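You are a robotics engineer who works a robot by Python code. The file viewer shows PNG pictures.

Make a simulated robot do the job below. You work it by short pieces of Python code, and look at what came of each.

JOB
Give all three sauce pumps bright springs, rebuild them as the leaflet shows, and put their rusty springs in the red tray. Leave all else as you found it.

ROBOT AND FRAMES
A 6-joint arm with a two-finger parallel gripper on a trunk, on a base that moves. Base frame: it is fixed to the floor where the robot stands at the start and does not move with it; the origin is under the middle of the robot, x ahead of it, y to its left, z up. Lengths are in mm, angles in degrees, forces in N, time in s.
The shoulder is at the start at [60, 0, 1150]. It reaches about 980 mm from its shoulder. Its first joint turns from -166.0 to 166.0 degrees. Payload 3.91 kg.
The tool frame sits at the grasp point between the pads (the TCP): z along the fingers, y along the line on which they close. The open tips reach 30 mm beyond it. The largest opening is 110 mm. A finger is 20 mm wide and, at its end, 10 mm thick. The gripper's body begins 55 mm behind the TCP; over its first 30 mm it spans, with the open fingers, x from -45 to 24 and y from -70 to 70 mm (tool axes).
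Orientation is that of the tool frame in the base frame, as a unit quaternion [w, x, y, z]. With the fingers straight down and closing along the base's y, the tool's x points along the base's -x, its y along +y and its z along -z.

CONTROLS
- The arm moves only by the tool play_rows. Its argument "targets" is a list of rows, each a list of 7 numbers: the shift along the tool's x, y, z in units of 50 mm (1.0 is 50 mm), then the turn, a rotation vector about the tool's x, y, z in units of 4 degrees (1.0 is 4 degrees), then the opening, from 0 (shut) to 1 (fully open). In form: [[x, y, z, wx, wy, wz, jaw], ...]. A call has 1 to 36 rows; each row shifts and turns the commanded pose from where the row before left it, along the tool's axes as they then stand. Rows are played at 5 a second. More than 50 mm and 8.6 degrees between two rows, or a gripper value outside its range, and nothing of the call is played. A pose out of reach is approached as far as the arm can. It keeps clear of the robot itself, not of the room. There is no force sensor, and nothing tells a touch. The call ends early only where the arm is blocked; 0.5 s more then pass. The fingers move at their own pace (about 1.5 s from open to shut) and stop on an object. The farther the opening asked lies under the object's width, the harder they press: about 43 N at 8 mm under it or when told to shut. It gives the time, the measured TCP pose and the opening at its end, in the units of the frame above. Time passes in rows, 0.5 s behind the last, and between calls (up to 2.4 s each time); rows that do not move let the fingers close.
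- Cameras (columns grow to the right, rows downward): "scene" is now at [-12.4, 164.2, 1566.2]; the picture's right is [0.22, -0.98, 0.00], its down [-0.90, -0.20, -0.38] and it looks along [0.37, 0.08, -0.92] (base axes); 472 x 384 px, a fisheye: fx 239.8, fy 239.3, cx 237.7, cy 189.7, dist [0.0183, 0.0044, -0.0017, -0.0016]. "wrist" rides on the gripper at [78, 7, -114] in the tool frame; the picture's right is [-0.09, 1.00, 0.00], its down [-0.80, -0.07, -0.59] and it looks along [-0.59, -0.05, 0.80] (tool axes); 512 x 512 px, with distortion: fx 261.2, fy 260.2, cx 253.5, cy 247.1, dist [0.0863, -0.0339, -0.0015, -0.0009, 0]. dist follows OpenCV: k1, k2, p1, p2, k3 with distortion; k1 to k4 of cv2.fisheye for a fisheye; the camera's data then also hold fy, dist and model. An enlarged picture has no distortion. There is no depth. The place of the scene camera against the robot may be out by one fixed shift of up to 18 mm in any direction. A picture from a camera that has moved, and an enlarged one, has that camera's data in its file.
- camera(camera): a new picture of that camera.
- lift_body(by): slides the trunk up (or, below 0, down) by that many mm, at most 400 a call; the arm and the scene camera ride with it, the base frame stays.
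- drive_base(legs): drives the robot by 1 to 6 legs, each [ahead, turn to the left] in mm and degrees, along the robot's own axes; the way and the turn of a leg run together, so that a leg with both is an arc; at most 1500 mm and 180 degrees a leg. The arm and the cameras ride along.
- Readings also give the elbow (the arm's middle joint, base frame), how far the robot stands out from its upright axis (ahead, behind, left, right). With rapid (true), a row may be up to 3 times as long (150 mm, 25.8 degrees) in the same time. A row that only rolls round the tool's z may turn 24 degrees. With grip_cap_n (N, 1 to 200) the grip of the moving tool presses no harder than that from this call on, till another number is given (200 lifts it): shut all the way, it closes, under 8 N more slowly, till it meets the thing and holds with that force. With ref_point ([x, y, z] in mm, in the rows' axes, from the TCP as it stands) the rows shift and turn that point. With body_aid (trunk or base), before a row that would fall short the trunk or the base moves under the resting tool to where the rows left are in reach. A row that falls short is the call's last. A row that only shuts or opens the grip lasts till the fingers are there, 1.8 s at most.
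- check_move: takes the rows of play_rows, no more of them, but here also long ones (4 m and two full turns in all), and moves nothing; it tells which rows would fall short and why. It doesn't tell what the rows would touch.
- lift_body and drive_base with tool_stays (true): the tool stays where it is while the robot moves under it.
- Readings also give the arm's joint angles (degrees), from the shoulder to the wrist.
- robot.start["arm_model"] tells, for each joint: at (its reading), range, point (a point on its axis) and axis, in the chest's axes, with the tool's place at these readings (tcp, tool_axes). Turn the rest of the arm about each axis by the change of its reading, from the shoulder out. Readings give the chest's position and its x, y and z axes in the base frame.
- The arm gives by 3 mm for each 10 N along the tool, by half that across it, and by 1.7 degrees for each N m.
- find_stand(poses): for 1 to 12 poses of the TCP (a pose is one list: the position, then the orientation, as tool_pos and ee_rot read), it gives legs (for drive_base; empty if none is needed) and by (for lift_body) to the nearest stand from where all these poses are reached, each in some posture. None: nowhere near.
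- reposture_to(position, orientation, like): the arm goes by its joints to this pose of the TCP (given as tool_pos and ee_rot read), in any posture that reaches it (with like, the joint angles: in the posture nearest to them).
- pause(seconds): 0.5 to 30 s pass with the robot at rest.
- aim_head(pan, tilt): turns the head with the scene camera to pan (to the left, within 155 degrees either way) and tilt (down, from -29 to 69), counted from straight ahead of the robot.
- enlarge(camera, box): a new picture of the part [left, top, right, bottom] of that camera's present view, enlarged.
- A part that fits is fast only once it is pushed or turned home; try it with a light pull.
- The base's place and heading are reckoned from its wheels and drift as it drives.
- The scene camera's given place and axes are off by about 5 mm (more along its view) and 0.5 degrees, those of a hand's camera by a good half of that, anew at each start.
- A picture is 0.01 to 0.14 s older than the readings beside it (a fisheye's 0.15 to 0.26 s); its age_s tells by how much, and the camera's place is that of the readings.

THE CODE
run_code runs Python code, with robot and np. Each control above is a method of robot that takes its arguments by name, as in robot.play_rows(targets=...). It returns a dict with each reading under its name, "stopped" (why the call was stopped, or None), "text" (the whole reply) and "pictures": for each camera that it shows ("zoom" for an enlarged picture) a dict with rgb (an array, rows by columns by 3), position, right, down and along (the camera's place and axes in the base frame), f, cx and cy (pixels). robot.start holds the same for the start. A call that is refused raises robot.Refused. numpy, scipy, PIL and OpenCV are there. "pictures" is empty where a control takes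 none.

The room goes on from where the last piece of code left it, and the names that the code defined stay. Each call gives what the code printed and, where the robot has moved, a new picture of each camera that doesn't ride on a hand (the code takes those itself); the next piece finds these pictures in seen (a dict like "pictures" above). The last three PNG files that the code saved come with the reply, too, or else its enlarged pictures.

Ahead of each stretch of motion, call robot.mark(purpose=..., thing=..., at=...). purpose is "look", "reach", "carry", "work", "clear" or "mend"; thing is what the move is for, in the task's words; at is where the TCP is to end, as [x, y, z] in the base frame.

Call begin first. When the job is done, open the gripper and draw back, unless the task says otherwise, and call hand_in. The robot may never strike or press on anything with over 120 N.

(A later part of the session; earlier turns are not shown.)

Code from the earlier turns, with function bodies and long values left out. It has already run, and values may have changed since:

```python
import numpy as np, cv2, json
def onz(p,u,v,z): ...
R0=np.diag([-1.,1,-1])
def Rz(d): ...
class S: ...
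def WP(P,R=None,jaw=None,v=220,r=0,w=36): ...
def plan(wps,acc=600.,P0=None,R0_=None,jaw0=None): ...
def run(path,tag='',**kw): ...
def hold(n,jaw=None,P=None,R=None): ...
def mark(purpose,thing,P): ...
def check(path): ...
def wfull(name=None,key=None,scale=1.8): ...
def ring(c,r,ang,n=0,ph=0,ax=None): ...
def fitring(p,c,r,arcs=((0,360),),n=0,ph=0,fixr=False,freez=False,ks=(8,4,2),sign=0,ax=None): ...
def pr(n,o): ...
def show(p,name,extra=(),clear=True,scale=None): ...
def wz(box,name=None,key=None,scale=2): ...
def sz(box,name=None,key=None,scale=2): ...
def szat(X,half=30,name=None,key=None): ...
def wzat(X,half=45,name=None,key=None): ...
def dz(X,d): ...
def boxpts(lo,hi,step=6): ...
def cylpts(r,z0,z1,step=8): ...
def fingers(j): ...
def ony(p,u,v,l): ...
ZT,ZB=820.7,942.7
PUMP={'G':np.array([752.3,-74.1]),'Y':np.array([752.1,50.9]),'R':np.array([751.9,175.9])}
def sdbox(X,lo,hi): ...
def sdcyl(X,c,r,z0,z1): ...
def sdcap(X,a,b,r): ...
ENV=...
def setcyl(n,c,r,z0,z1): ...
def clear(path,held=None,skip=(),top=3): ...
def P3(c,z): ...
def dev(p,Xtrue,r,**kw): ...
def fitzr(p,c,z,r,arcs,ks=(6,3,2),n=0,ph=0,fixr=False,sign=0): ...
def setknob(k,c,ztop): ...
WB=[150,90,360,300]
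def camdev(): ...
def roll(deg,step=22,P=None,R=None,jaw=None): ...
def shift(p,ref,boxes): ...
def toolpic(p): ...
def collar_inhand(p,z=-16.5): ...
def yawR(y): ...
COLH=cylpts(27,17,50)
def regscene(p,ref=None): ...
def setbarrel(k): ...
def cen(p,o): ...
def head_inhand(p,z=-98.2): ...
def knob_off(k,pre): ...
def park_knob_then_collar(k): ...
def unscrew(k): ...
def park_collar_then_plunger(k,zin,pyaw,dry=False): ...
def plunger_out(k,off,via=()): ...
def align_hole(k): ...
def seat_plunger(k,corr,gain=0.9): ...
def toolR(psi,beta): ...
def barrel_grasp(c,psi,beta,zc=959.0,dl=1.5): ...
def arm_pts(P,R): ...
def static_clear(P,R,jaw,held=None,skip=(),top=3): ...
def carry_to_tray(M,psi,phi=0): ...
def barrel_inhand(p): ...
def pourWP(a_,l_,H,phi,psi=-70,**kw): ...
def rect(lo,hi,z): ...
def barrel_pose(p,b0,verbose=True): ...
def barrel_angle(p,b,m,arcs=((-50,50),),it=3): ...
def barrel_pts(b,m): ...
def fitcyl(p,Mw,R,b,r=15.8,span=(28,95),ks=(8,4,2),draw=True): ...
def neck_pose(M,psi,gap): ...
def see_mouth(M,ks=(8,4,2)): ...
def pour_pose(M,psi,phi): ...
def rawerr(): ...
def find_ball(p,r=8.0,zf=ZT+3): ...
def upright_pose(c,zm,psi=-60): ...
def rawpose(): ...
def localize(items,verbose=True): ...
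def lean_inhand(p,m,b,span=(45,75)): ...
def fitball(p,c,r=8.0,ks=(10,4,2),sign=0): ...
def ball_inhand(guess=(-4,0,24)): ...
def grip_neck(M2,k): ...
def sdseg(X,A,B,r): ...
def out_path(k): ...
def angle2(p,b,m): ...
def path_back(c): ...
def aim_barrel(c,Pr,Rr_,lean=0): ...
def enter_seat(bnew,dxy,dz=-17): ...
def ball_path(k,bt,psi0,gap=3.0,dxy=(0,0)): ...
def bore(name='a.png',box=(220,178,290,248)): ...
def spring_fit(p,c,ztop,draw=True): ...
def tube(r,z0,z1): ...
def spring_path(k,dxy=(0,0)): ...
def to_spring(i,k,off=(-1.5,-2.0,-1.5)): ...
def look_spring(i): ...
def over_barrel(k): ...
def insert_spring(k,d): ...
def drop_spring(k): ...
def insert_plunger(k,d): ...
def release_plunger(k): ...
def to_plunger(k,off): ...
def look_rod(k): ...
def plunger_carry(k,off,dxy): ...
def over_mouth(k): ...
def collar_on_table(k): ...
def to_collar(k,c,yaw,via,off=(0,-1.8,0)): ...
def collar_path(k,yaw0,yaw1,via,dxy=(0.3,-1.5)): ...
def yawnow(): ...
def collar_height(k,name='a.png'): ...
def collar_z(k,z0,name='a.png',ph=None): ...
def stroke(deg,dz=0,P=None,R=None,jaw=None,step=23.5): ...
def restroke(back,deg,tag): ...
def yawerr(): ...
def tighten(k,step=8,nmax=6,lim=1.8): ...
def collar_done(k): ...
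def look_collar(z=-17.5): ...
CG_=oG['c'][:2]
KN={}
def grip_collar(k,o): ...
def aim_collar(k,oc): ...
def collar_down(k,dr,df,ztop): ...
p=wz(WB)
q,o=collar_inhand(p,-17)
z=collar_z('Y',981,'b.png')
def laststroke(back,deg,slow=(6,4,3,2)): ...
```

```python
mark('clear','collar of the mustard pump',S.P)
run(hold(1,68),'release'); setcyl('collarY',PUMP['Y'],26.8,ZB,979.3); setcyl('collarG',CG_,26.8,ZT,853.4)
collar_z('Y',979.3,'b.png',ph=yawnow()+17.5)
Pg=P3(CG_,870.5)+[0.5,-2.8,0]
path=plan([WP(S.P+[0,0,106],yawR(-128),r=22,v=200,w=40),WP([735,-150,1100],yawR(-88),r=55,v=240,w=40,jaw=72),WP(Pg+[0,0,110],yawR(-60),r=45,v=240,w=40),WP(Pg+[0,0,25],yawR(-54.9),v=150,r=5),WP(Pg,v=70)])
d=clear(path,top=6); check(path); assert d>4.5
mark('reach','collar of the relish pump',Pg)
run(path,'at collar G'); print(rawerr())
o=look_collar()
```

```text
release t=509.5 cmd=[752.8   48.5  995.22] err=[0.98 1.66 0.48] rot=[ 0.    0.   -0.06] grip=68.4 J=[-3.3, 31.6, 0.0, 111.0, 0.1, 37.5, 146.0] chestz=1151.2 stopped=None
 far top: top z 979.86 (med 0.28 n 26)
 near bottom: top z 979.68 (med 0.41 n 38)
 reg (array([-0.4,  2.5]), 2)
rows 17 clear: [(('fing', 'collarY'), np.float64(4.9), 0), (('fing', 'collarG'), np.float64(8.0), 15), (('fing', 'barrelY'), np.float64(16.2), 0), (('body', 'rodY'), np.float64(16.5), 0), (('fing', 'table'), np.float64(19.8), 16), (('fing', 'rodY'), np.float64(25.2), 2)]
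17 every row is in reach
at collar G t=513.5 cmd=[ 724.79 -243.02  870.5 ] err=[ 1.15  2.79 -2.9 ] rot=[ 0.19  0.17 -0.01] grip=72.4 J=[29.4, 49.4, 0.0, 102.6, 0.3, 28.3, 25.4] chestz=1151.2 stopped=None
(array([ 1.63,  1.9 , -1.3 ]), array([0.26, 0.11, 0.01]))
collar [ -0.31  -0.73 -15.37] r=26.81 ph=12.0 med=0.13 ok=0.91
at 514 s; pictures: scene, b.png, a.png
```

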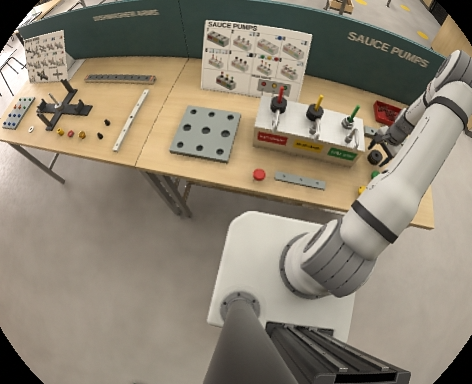

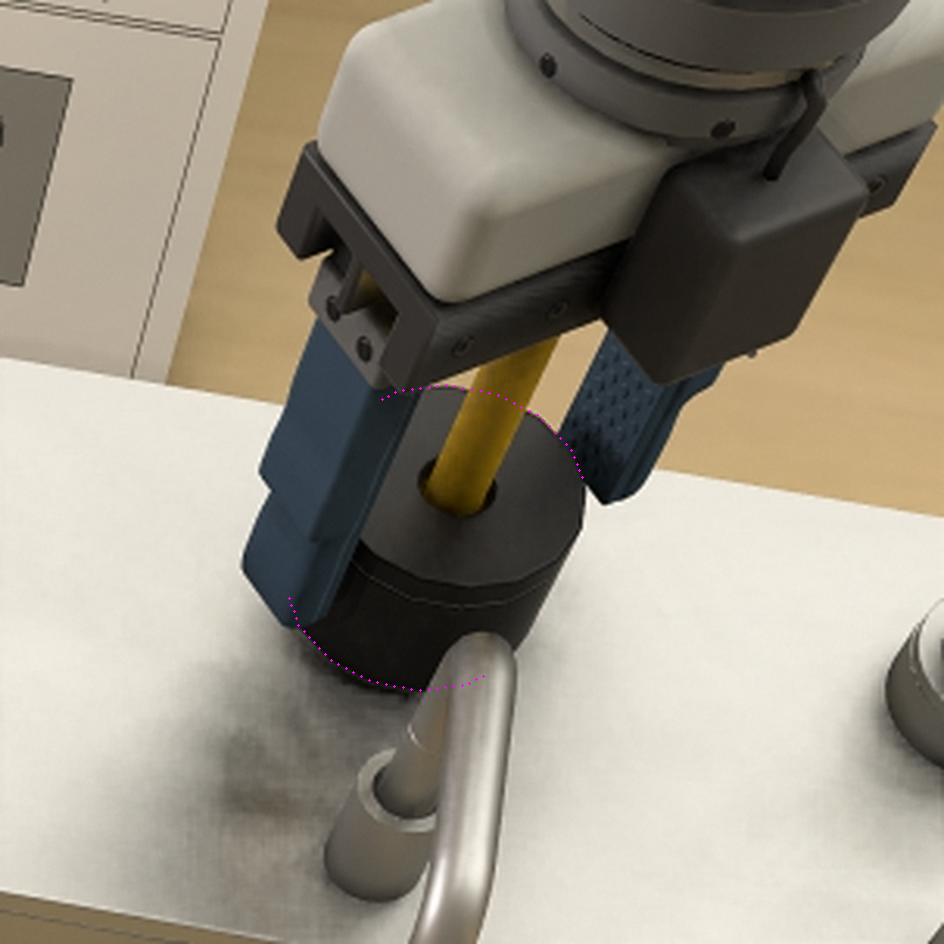

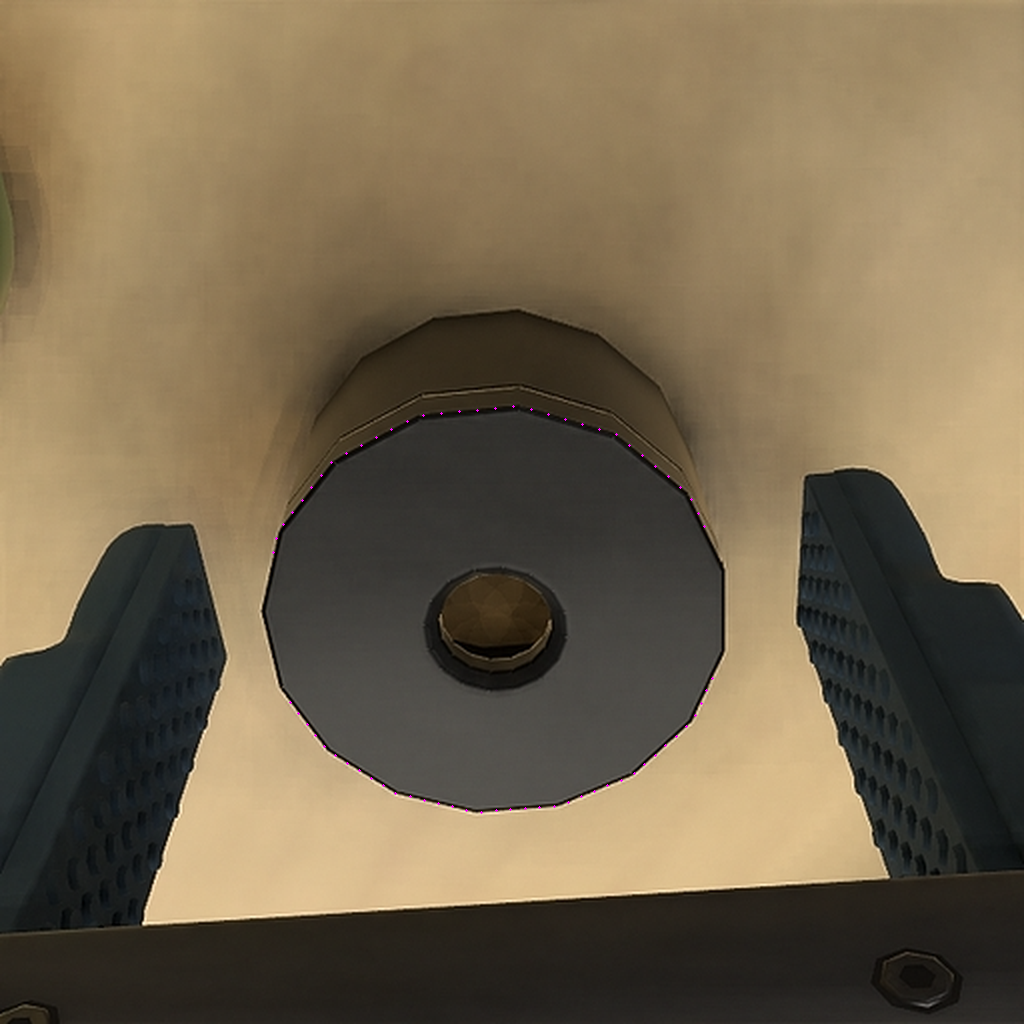

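```python
P1=S.P+S.R@R0.T@np.array([o['c'][0],o['c'][1],0])*0.8+[0,0,1.3]
run([(P1,Rz(0.6)@S.R,0)],'grip collar'); assert 49<S.last['grip_width']<54
oc=look_collar(-16.7); ENV.pop('collarG')
c=np.array(PUMP['G'])+[0.8,-2.0]; y0=yawnow(); y1=y0+112.5
path=plan([WP(S.P+[0,0,40],yawR(y0+8),v=160,r=25,w=40),WP([735,-215,1118],yawR(y0+70),r=50,v=240,w=40),WP(P3(c,1122),yawR(y1),r=12,v=240,w=40),WP(P3(c,1100),v=70),WP(P3(c,1073.5),v=60)])
cl=[static_clear(P,R,52,held=COLH,top=1)[0][0] for P,R,j in path]; print(cl); check(path); assert min(c_[0] for c_ in cl)>4
mark('carry','collar of the relish pump',P3(PUMP['G'],1003))
run(path,'collar over G'); print(rawerr())
df,dr=aim_collar('G',oc)
```

```text
grip collar t=514.5 cmd=[ 724.17 -243.15  871.8 ] err=[ 0.7   2.04 -0.4 ] rot=[0.24 0.27 0.16] grip=51.8 J=[29.5, 49.1, 0.0, 102.8, 0.3, 28.4, 24.6] chestz=1151.2 stopped=None
collar [  0.06  -0.03 -17.37] r=26.81 ph=11.3 med=0.14 ok=0.91
[(18.0, 'held', 'table'), (40.9, 'held', 'knobG'), (58.5, 'held', 'knobG'), (60.5, 'fing', 'box'), (60.0, 'fing', 'box'), (68.2, 'held', 'box'), (78.8, 'held', 'box'), (95.2, 'held', 'box'), (103.5, 'fing', 'rodG'), (98.8, 'fing', 'rodG'), (84.9, 'held', 'rodG'), (61.9, 'held', 'rodG'), (40.7, 'held', 'rodG'), (28.1, 'held', 'rodG'), (28.1, 'held', 'rodG'), (25.0, 'held', 'rodG'), (14.7, 'held', 'rodG'), (5.3, 'held', 'rodG'), (5.2, 'held', 'rodG'), (5.2, 'held', 'rodG')]
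20 every row is in reach
collar over G t=518.9 cmd=[ 753.1  -76.1 1073.5] err=[ 0.55  4.47 -0.8 ] rot=[ 0.06  0.32 -0.33] grip=51.8 J=[10.9, 25.1, 0.0, 106.8, 0.0, 48.4, -68.6] chestz=1149.1 stopped=None
(array([-1.08,  3.36,  0.1 ]), array([ 0.08,  0.32, -0.39]))
flange [752.44 -77.17 957.5 ] r=20.50 ph=0.0 med=0.23 ok=1.00
flange-collar [-0.71 -1.1 ]
rod tip [ 751.95  -76.26 1043.5 ] r=5.95 ph=0.0 med=0.15 ok=0.98
rod-collar [-1.2  -0.19]
at 519 s; pictures: scene, a.png, b.png
```

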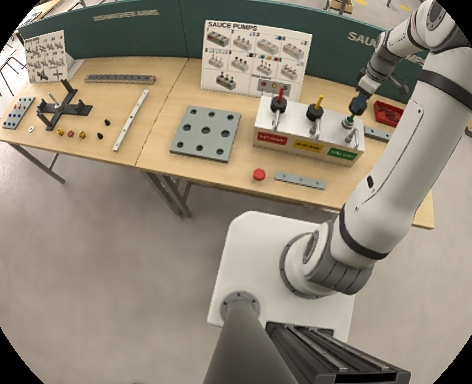

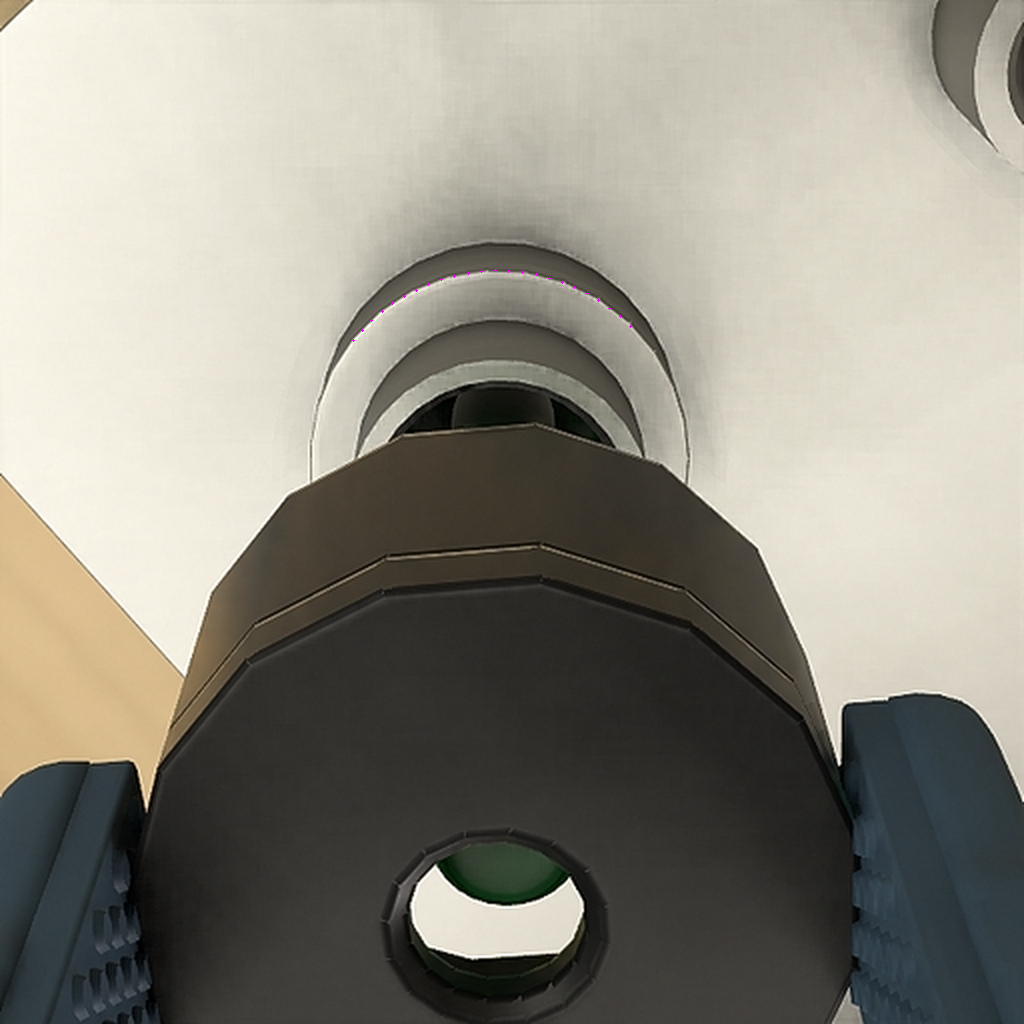

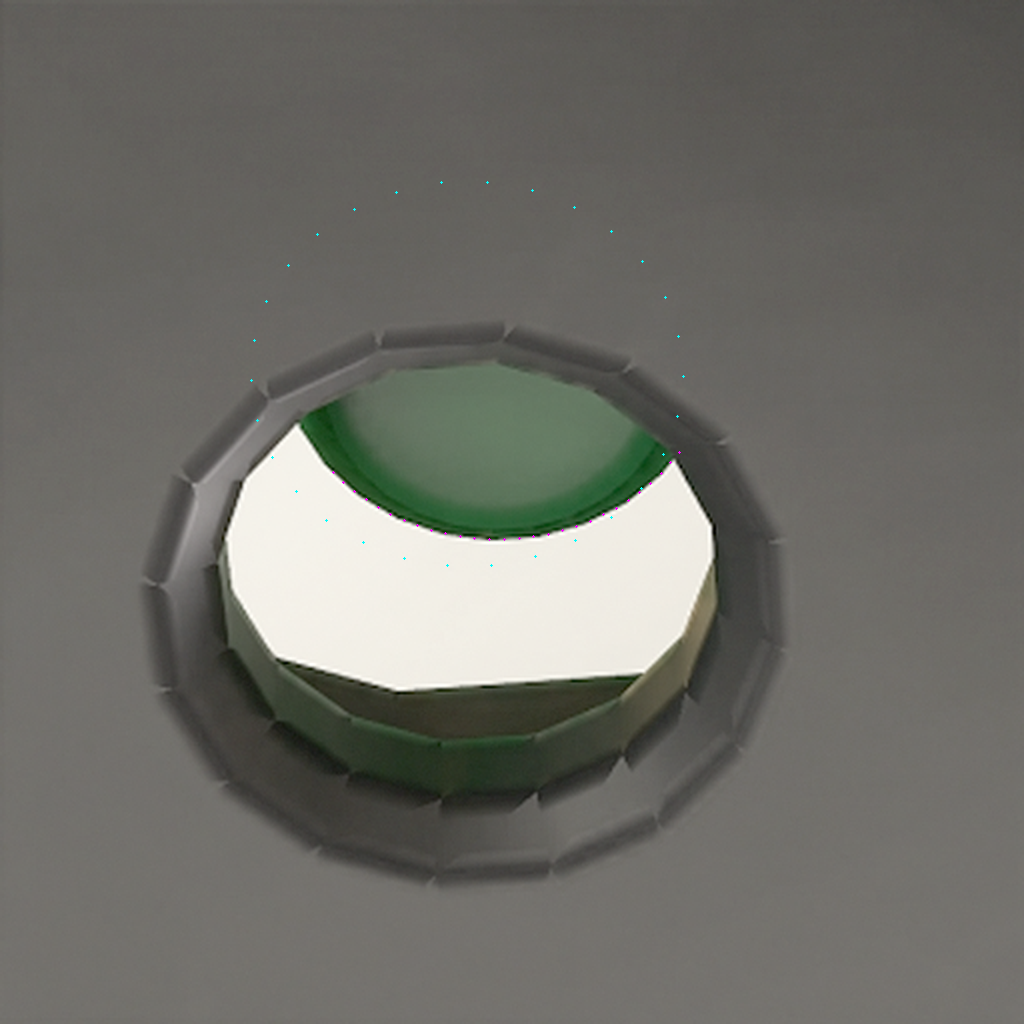

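```python
z=collar_down('G',(-1.1,-0.4),(-0.9,-0.7),oc['c'][2]); print(yawnow())
```

```text
collar down t=520.8 cmd=[ 752.2   -76.8  1001.97] err=[1.35 2.62 2.33] rot=[-0.06  0.1  -0.33] grip=51.8 J=[10.9, 31.5, 0.0, 109.3, -0.2, 39.3, -68.5] chestz=1149.9 stopped=None
(array([-1.83,  2.98,  2.43]), array([-0.06,  0.13, -0.34]))
 far top: top z 989.81 (med 0.63 n 34)
 near bottom: top z 988.57 (med 0.24 n 59)
 reg (array([0.65, 1.65]), 10)
collar in hand [  0.12  -0.04 -17.61] r=26.81 ph=11.1 med=0.13 ok=0.80
58.20000000000003
at 521 s; pictures: scene, a.png, b.png
```

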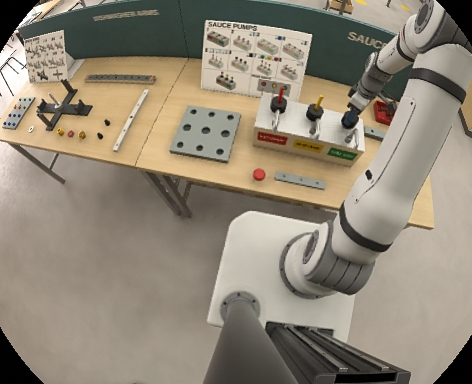

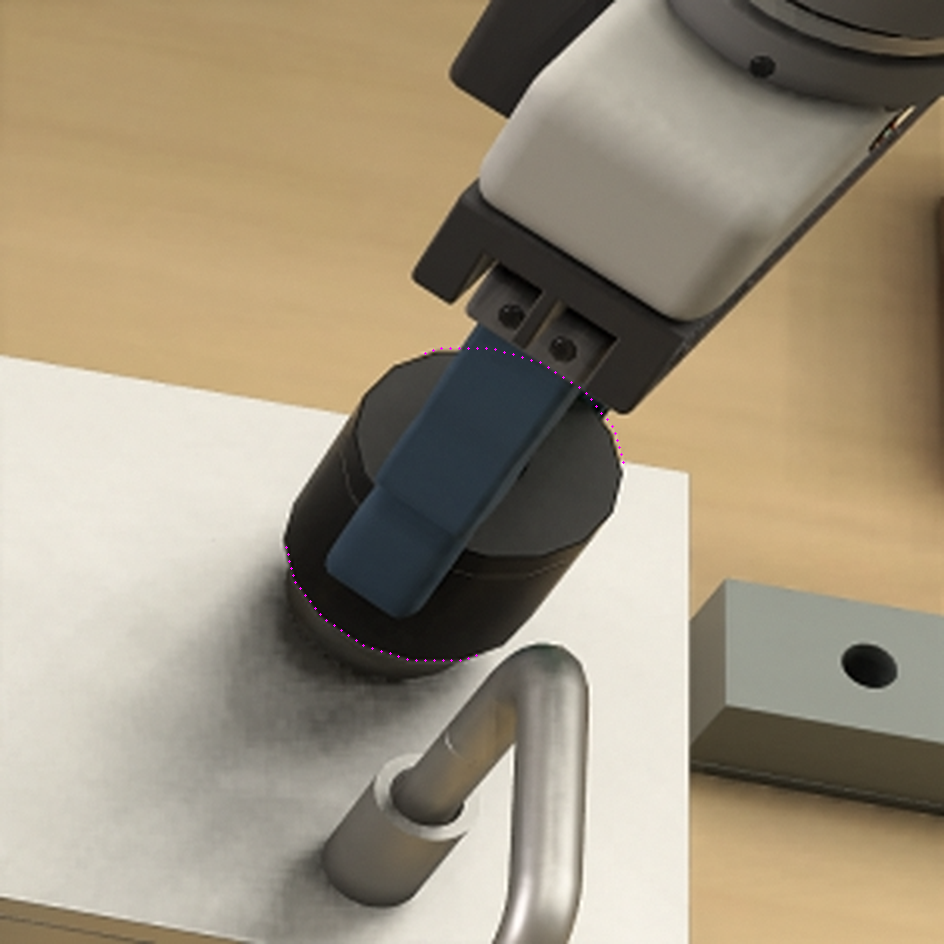

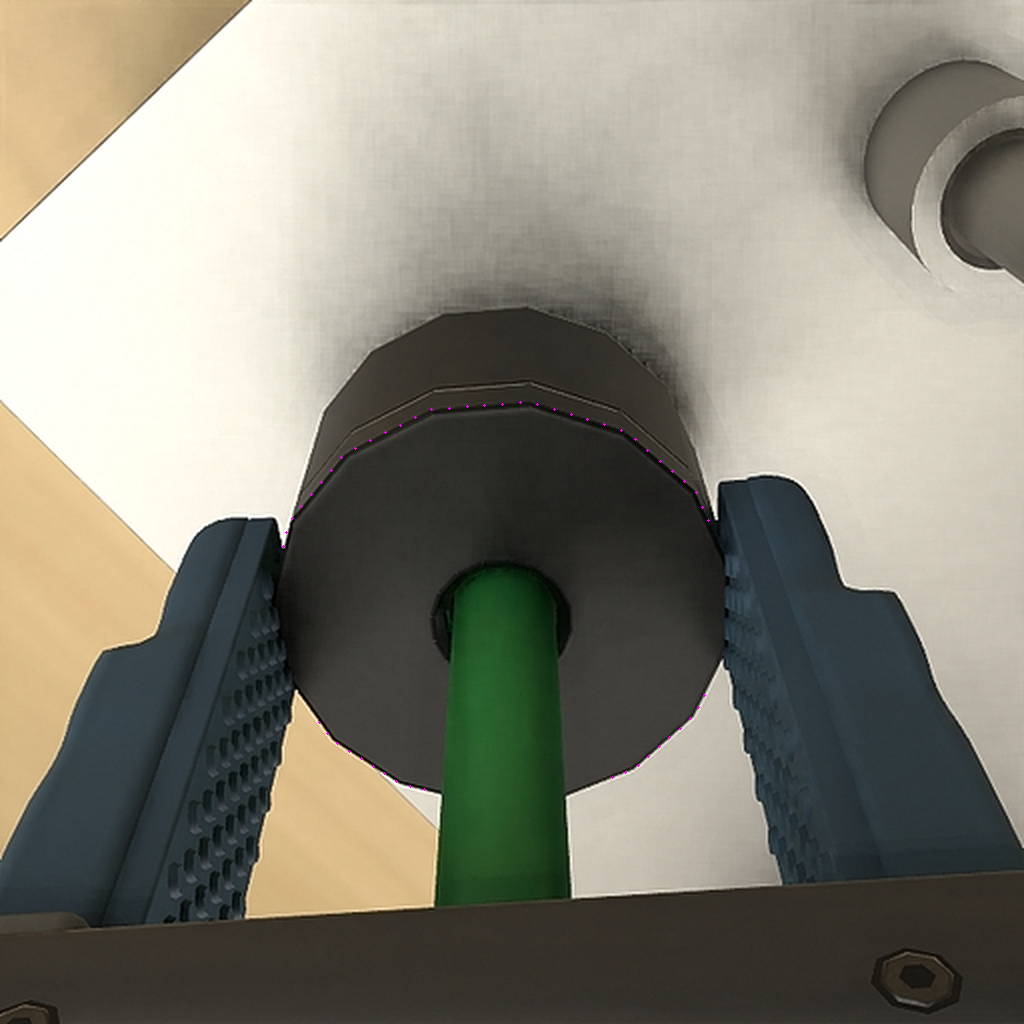

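```python
mark('work','collar of the relish pump',P3(PUMP['G'],996))
run(stroke(-225,-0.5),'screw 1'); print(rawerr())
collar_z('G',985.5); p=wz(WB); q,o=collar_inhand(p,-17.5); show(q,'b.png')
```

```text
screw 1 t=523.5 cmd=[ 752.2   -76.8  1001.47] err=[-0.16  3.19  1.13] rot=[ 0.04 -0.22  0.01] grip=51.8 J=[10.9, 31.5, 0.0, 109.6, 0.0, 38.8, 156.0] chestz=1150.0 stopped=None
(array([1.22, 1.51, 2.43]), array([ 0.  , -0.15, -0.02]))
 far top: top z 985.04 (med 0.39 n 38)
 near bottom: top z 984.87 (med 0.24 n 60)
 reg (array([1.4 , 1.85]), 8)
collar in hand [  0.16  -0.01 -17.7 ] r=26.81 ph=10.8 med=0.10 ok=0.96
at 523 s; pictures: scene, a.png, b.png
```

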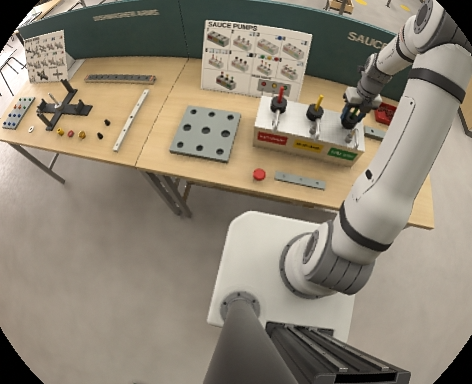

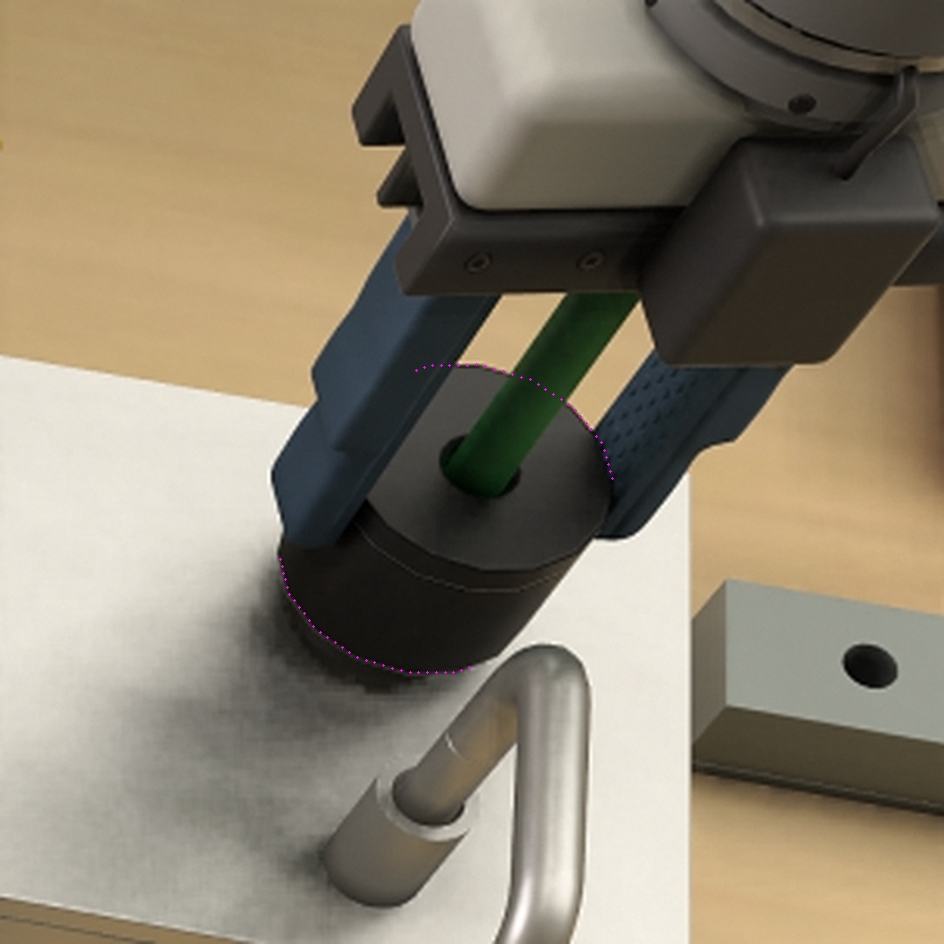

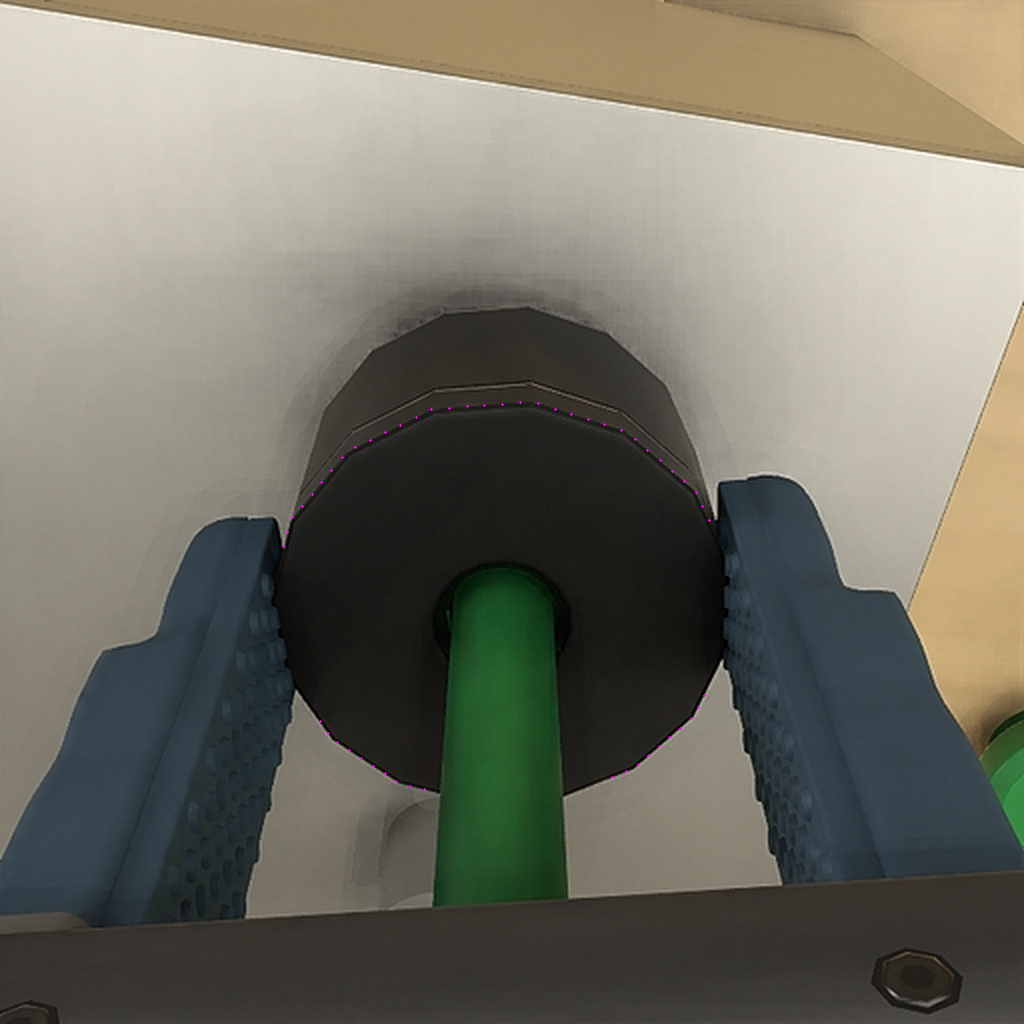

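```python
restroke(315,315,'screw 2'); z=collar_z('G',982.9,'b.png'); assert abs(z[1]-982.9)<0.8
restroke(315,315,'screw 3'); z=collar_z('G',980.8,'b.png'); assert abs(z[1]-980.8)<0.8
e=laststroke(315,216,slow=(6,4,3,3)); collar_z('G',979.3)
```

```text
screw 2 t=531.5 cmd=[752.2  -76.8  999.28] err=[ 1.98  3.13 -0.68] rot=[-0.11 -0.02 -0.22] grip=53.1 J=[10.9, 32.0, 0.0, 109.6, -0.1, 38.3, 156.4] chestz=1150.1 stopped=None
(array([0.54, 0.69, 0.82]), array([ 0.  , -0.02, -0.37])) yaw -166.79999999999998
 far top: top z 983.15 (med 0.38 n 36)
 near bottom: top z 982.73 (med 0.38 n 60)
 reg (array([1.7, 2.3]), 8)
screw 3 t=539.3 cmd=[752.2  -76.8  997.09] err=[ 0.58  3.01 -2.09] rot=[-0.13  0.09 -0.22] grip=51.7 J=[10.9, 32.3, 0.0, 109.7, -0.1, 38.2, 156.4] chestz=1150.1 stopped=None
(array([ 0.1 ,  1.53, -0.89]), array([-0.04,  0.15, -0.29])) yaw -166.79999999999998
 far top: top z 980.64 (med 0.23 n 27)
 near bottom: top z 980.43 (med 0.28 n 60)
 reg (array([1.35, 1.95]), 8)
screw 4 t=547.1 cmd=[752.2  -76.8  995.59] err=[ 1.46  3.86 -1.69] rot=[ 0.41 -0.03  0.57] grip=52.5 J=[11.1, 32.3, 0.0, 109.8, 0.6, 37.9, 71.9] chestz=1150.0 stopped=None
collar in hand [  1.06  -0.12 -16.24] r=26.81 ph=16.4 med=0.07 ok=0.93
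yaw -83.8 error 0.50 phase 16.4
 far top: top z 979.01 (med 0.88 n 23)
 near bottom: top z 978.43 (med 0.38 n 58)
 reg (array([1.65, 1.7 ]), 6)
at 547 s; pictures: scene, b.png, a.png
```

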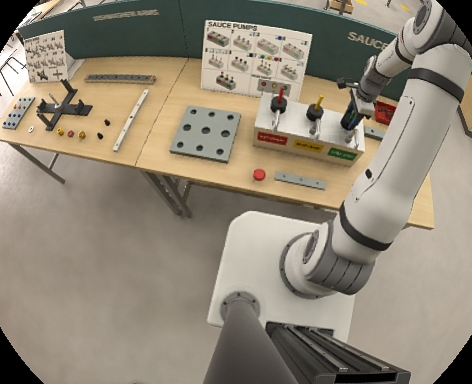

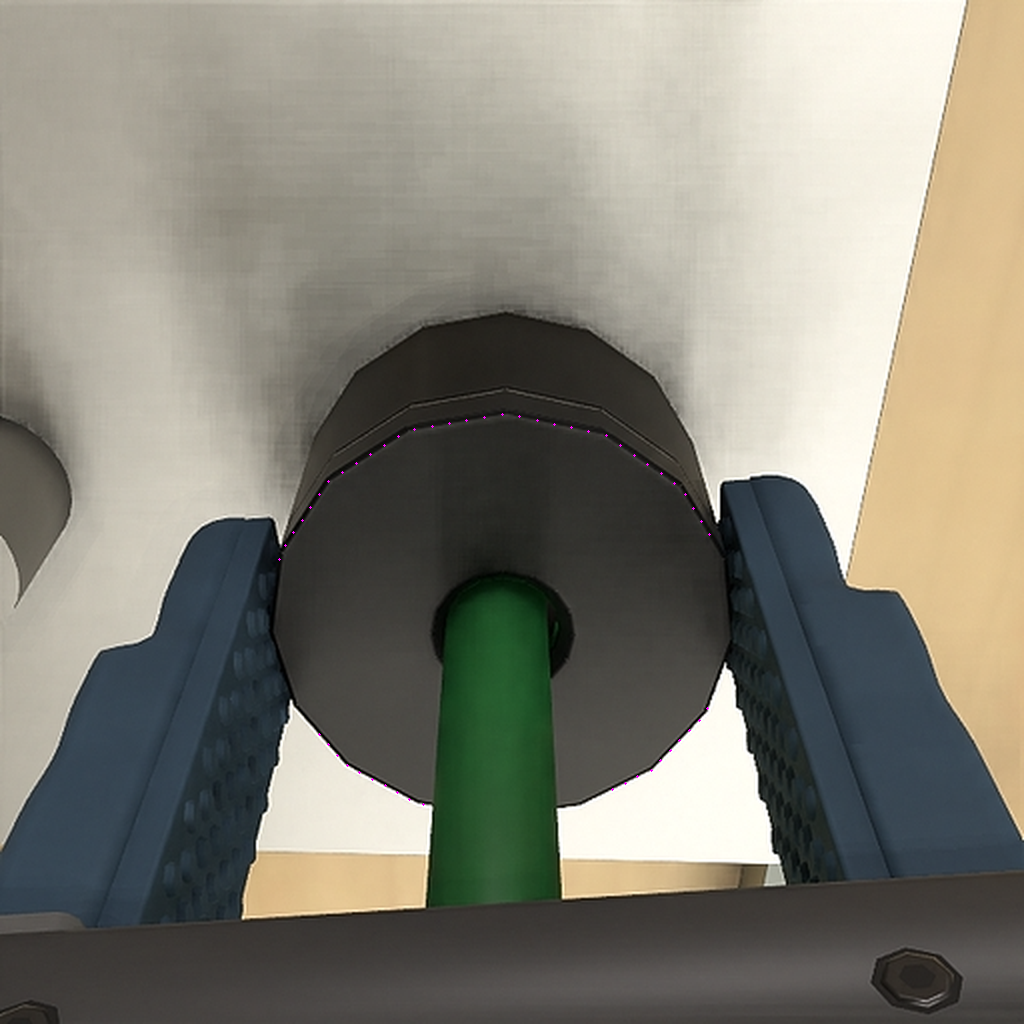

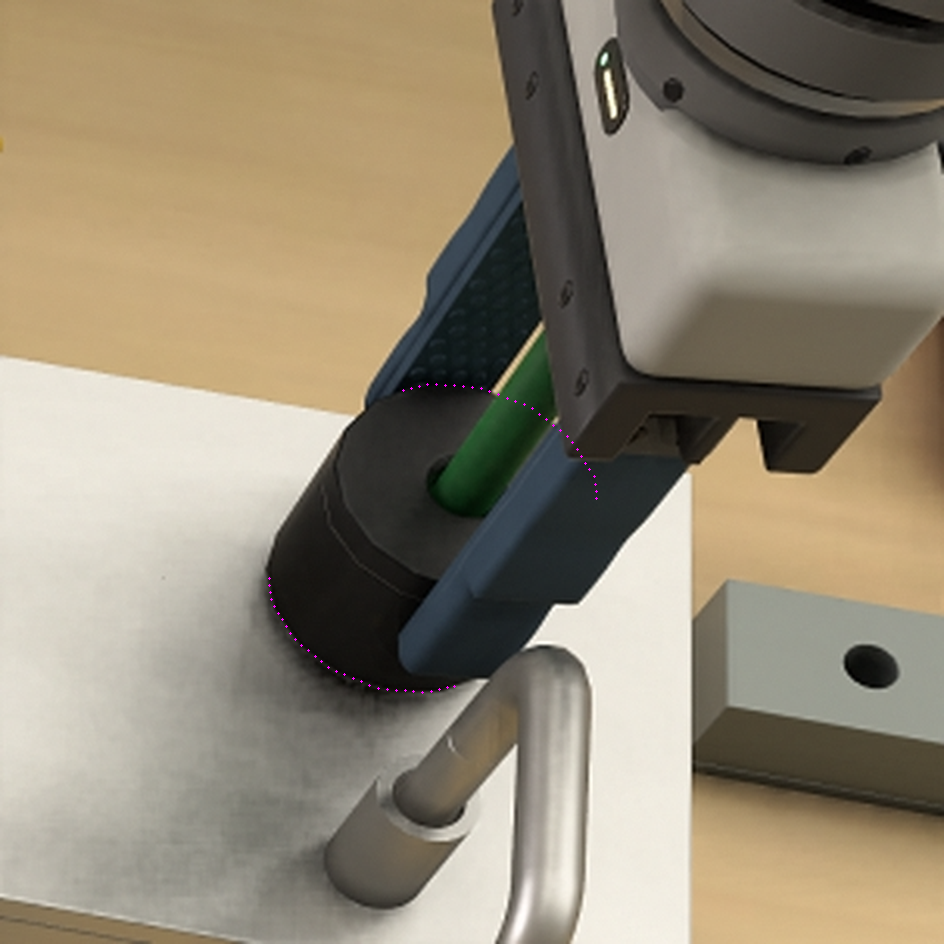

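```python
mark('clear','collar of the relish pump',S.P)
run(hold(1,68),'release'); setcyl('collarG',PUMP['G'],26.8,ZB,979.3)
print(KN)
Pg=P3(KN['G'],859.5)+[-0.5,-2.6,0]
path=plan([WP(S.P+[0,0,104],yawR(-72),r=22,v=200,w=40),WP([690,-215,1085],yawR(-45),r=55,v=240,w=40,jaw=60),WP(Pg+[0,0,90],yawR(-25),r=45,v=240,w=40),WP(Pg+[0,0,12],v=150,r=5),WP(Pg,v=70)])
d=clear(path,top=6); check(path); assert d>4.5
mark('reach','green knob',Pg)
run(path,'at knob G'); print(rawerr())
def look_knob(z=-11.3):
    p=wz([170,110,340,280]); q=toolpic(p)
    o0=fitring(q,[0,0,z-4.4],20.5,arcs=((-70,70),(110,250)),fixr=True,ks=(30,12,4)); q['draw']=[]
    o=fitring(q,o0['c']+[0,0,4.4],16.5,fixr=True,freez=True,ks=(8,4,2)); pr('rim',o0); pr('knob top',o); q['draw'].append(o0['uv']); show(q,'a.png'); return o0,o
o0,o=look_knob()
```

```text
release t=547.8 cmd=[752.2  -76.8  995.59] err=[ 0.88  2.45 -0.39] rot=[ 0.46  0.23 -0.16] grip=68.0 J=[11.1, 32.3, 0.0, 109.6, 0.5, 38.3, 72.6] chestz=1150.0 stopped=None
{'G': array([ 639.18, -240.72]), 'Y': array([ 560.34, -185.04]), 'R': array([539.19, 194.85])}
rows 14 clear: [(('fing', 'knobG'), np.float64(5.5), 12), (('fing', 'collarG'), np.float64(6.8), 0), (('fing', 'table'), np.float64(8.8), 13), (('fing', 'spoutG'), np.float64(12.3), 0), (('body', 'rodG'), np.float64(16.6), 0), (('fing', 'barrelG'), np.float64(18.0), 0)]
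14 every row is in reach
at knob G t=551.0 cmd=[ 638.68 -243.32  859.5 ] err=[ 0.74  3.16 -2.7 ] rot=[ 0.49  0.16 -0.24] grip=60.4 J=[34.7, 45.6, 0.0, 116.5, 0.9, 18.2, -10.1] chestz=1150.0 stopped=None
(array([ 0.45,  2.34, -1.4 ]), array([ 0.37,  0.11, -0.3 ]))
rim [  0.41   0.42 -15.7 ] r=20.50 ph=0.0 med=1.75 ok=0.49
knob top [-0.96  0.47 -9.18] r=16.50 ph=0.0 med=0.65 ok=0.24
at 551 s; pictures: scene, a.png
```

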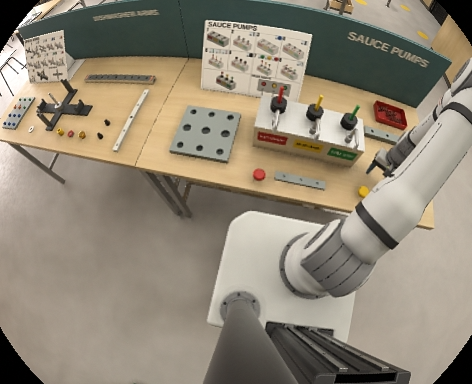

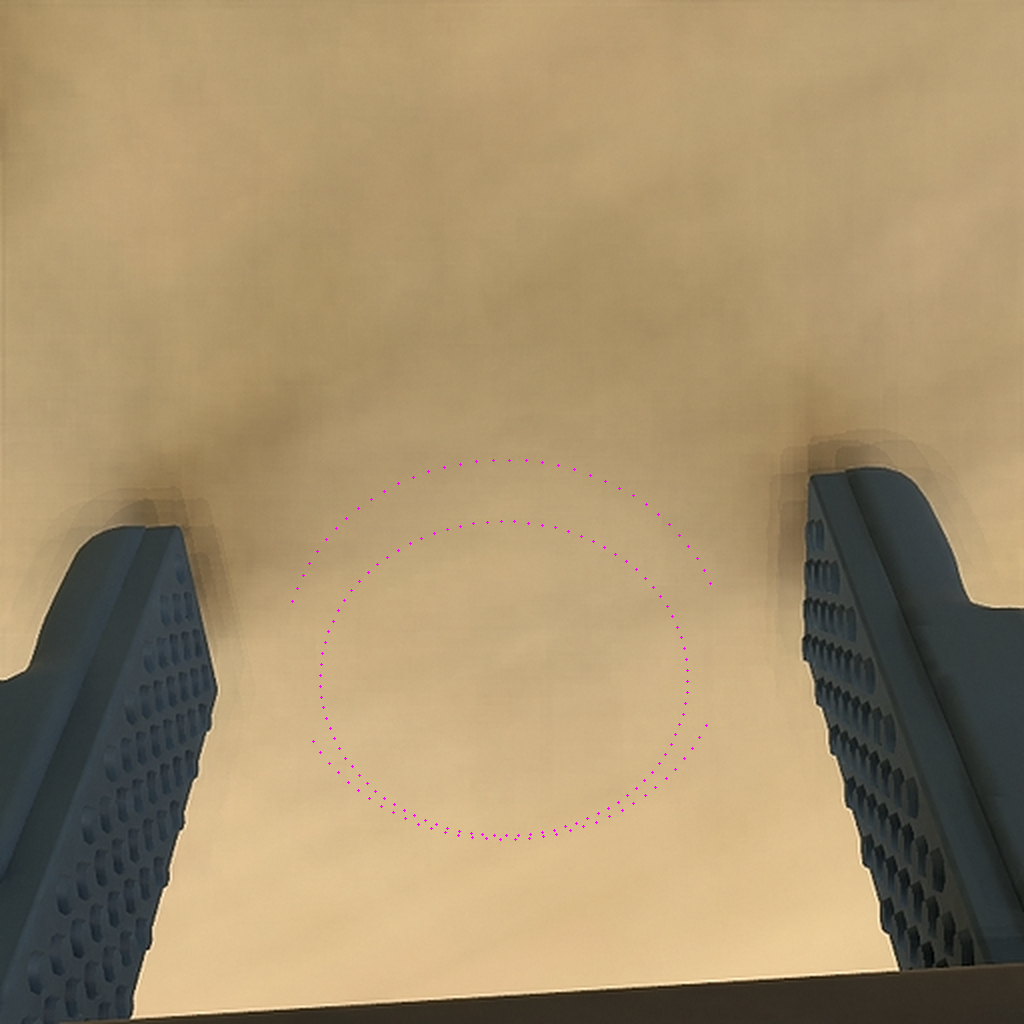

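```python
wfull('a.png')
ps=sz([330,120,450,240]); show(ps,'b.png',extra=[[[639,-240.7,847.9]]])
```

```text
at 551 s; pictures: a.png, b.png
```

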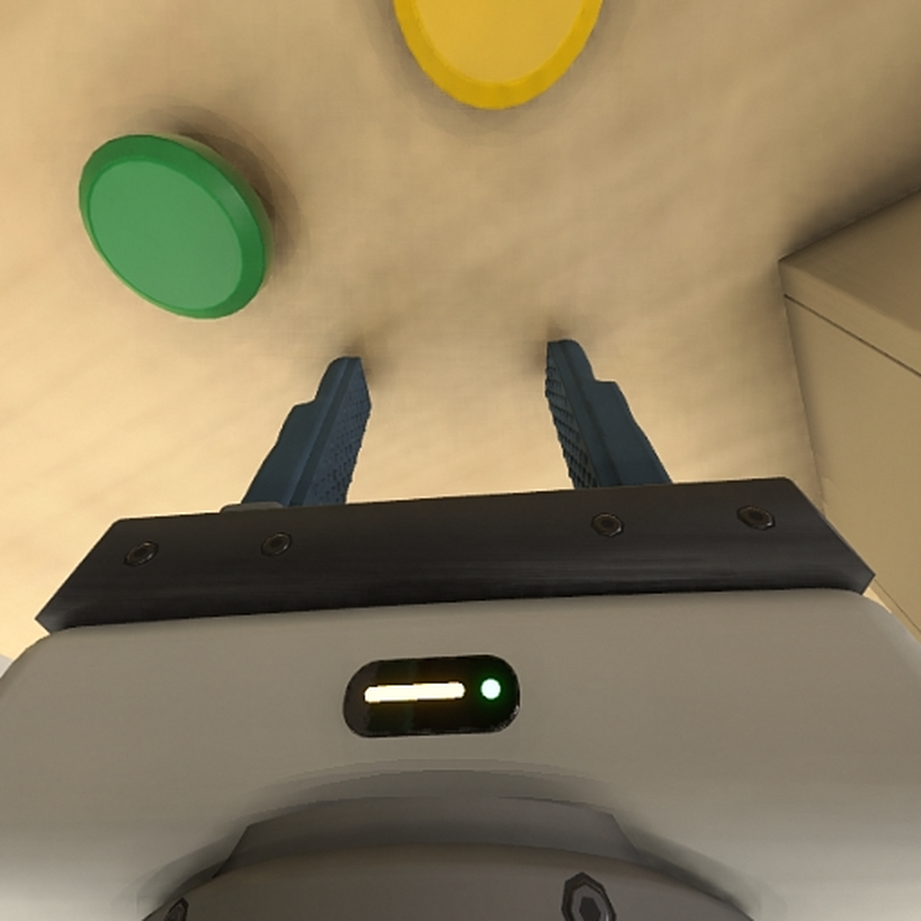

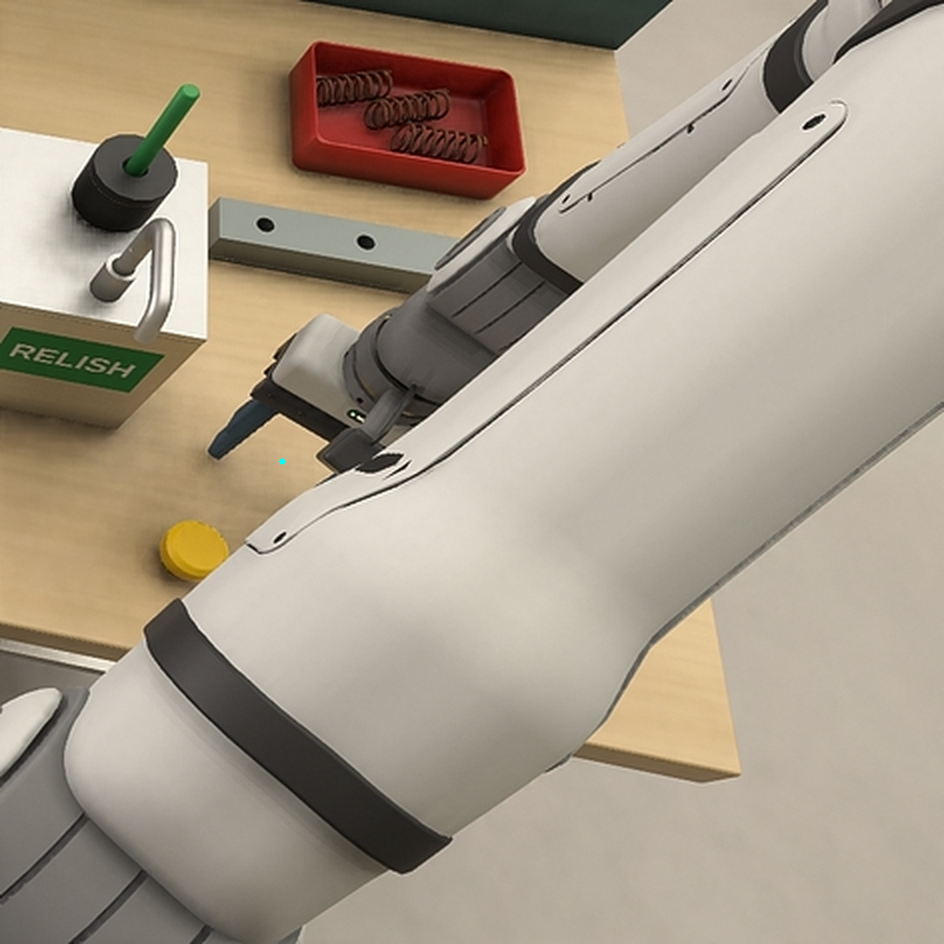

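```python
pf=wfull(); g=onz(pf,165,238,847.9); print(g, 'yellow',onz(pf,497,82,847.9))
p=wzat(g,75); o=fitring(p,g,16.5,ks=(16,6,2),fixr=True,freez=True); pr('top',o); o2=fitring(p,g,16.5,ks=(16,6,2)); pr('top r free',o2); show(p,'a.png')
for P,R,j in path: print(P,j)
print(S.last['text'])
```

```text
[ 560.57 -276.65  847.9 ] yellow [ 574.03 -194.44  847.9 ]
top [ 562.49 -273.59  855.69] r=16.50 ph=0.0 med=0.72 ok=0.30
top r free [ 561.8  -278.19  847.9 ] r=17.60 ph=0.0 med=0.72 ok=0.30
[ 752.2   -76.8  1014.55] 68
[ 752.2   -76.8  1051.63] 68
[ 751.45  -78.47 1088.3 ] 68
[ 738.86 -106.43 1096.46] 60
[ 721.04 -146.03 1092.28] 60
[ 703.36 -183.96 1086.19] 60
[ 686.4  -211.21 1067.17] 60
[ 669.75 -226.17 1031.53] 60
[ 653.61 -235.08  988.92] 60
[ 642.43 -241.25  950.64] 60
[ 639.   -243.14  922.38] 60
[ 638.68 -243.32  893.44] 60
[ 638.68 -243.32  870.52] 60
[ 638.68 -243.32  859.5 ] 60
clock: 551.0
tool_pos: [592.8, -339.3, 856.8]
ee_rot: [-0.002, 0.296, 0.955, 0.004]
grip_width: 60.4
joint angles: [34.7, 45.6, 0.0, 116.5, 0.9, 18.2, -10.1]
elbow: [482.0, -237.3, 1402.5]
joints allow a turn about the tool's z of: [180.0, -160.0]
trunk travel left (down, up): [-575.0, 35.0]
robot x, y, heading: [199.5, -11.4, -9.1]
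stands out: [498.0, 260.0, 263.0, 323.0]
chest position: [199.9, -12.1, 1150.0]
chest axes: [[0.9875, -0.1574, -0.0002], [0.1574, 0.9875, 0.0], [0.0002, -0.0001, 1.0]]
head pan, tilt: [12.5, 67.6]
at 551 s; pictures: a.png
```

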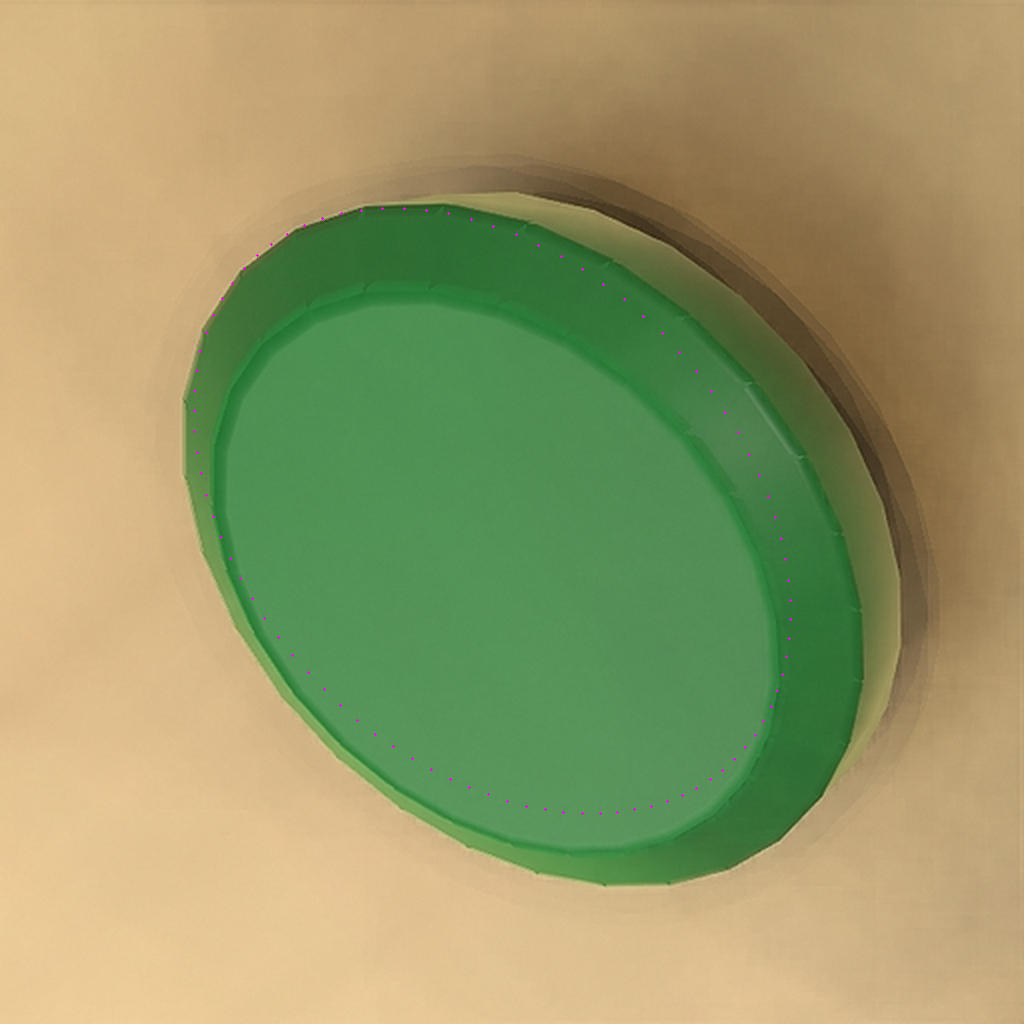

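```python
pts=np.array([onz(p,u,v,847.9) for u,v in ((215,470),(420,298),(783,660),(610,855),(690,432),(290,700))]); print(pts)
A=np.c_[2*pts[:,:2],np.ones(len(pts))]; s=np.linalg.lstsq(A,(pts[:,:2]**2).sum(1),rcond=None)[0]; c0=s[:2]; print(c0,np.sqrt(s[2]+c0@c0),np.linalg.norm(pts[:,:2]-c0,axis=1))
p=wzat(P3(c0,845),75); o=fitring(p,P3(c0,847.9),16.5,ks=(6,3,2),fixr=True,freez=True); pr('top',o); show(p,'a.png',extra=[ring(P3(o['c'],o['c'][2]-4.4),20.5,np.arange(0,360,5.))])
```

```text
[[ 550.34 -290.33  847.9 ]
 [ 550.38 -271.75  847.9 ]
 [ 576.12 -268.2   847.9 ]
 [ 579.79 -288.13  847.9 ]
 [ 563.39 -263.36  847.9 ]
 [ 561.78 -298.31  847.9 ]]
[ 564.55 -280.91] 17.199827180052576 [17.05 16.87 17.18 16.87 17.59 17.62]
top [ 564.82 -279.98  849.58] r=16.50 ph=0.0 med=0.58 ok=0.84
at 551 s; pictures: a.png
```

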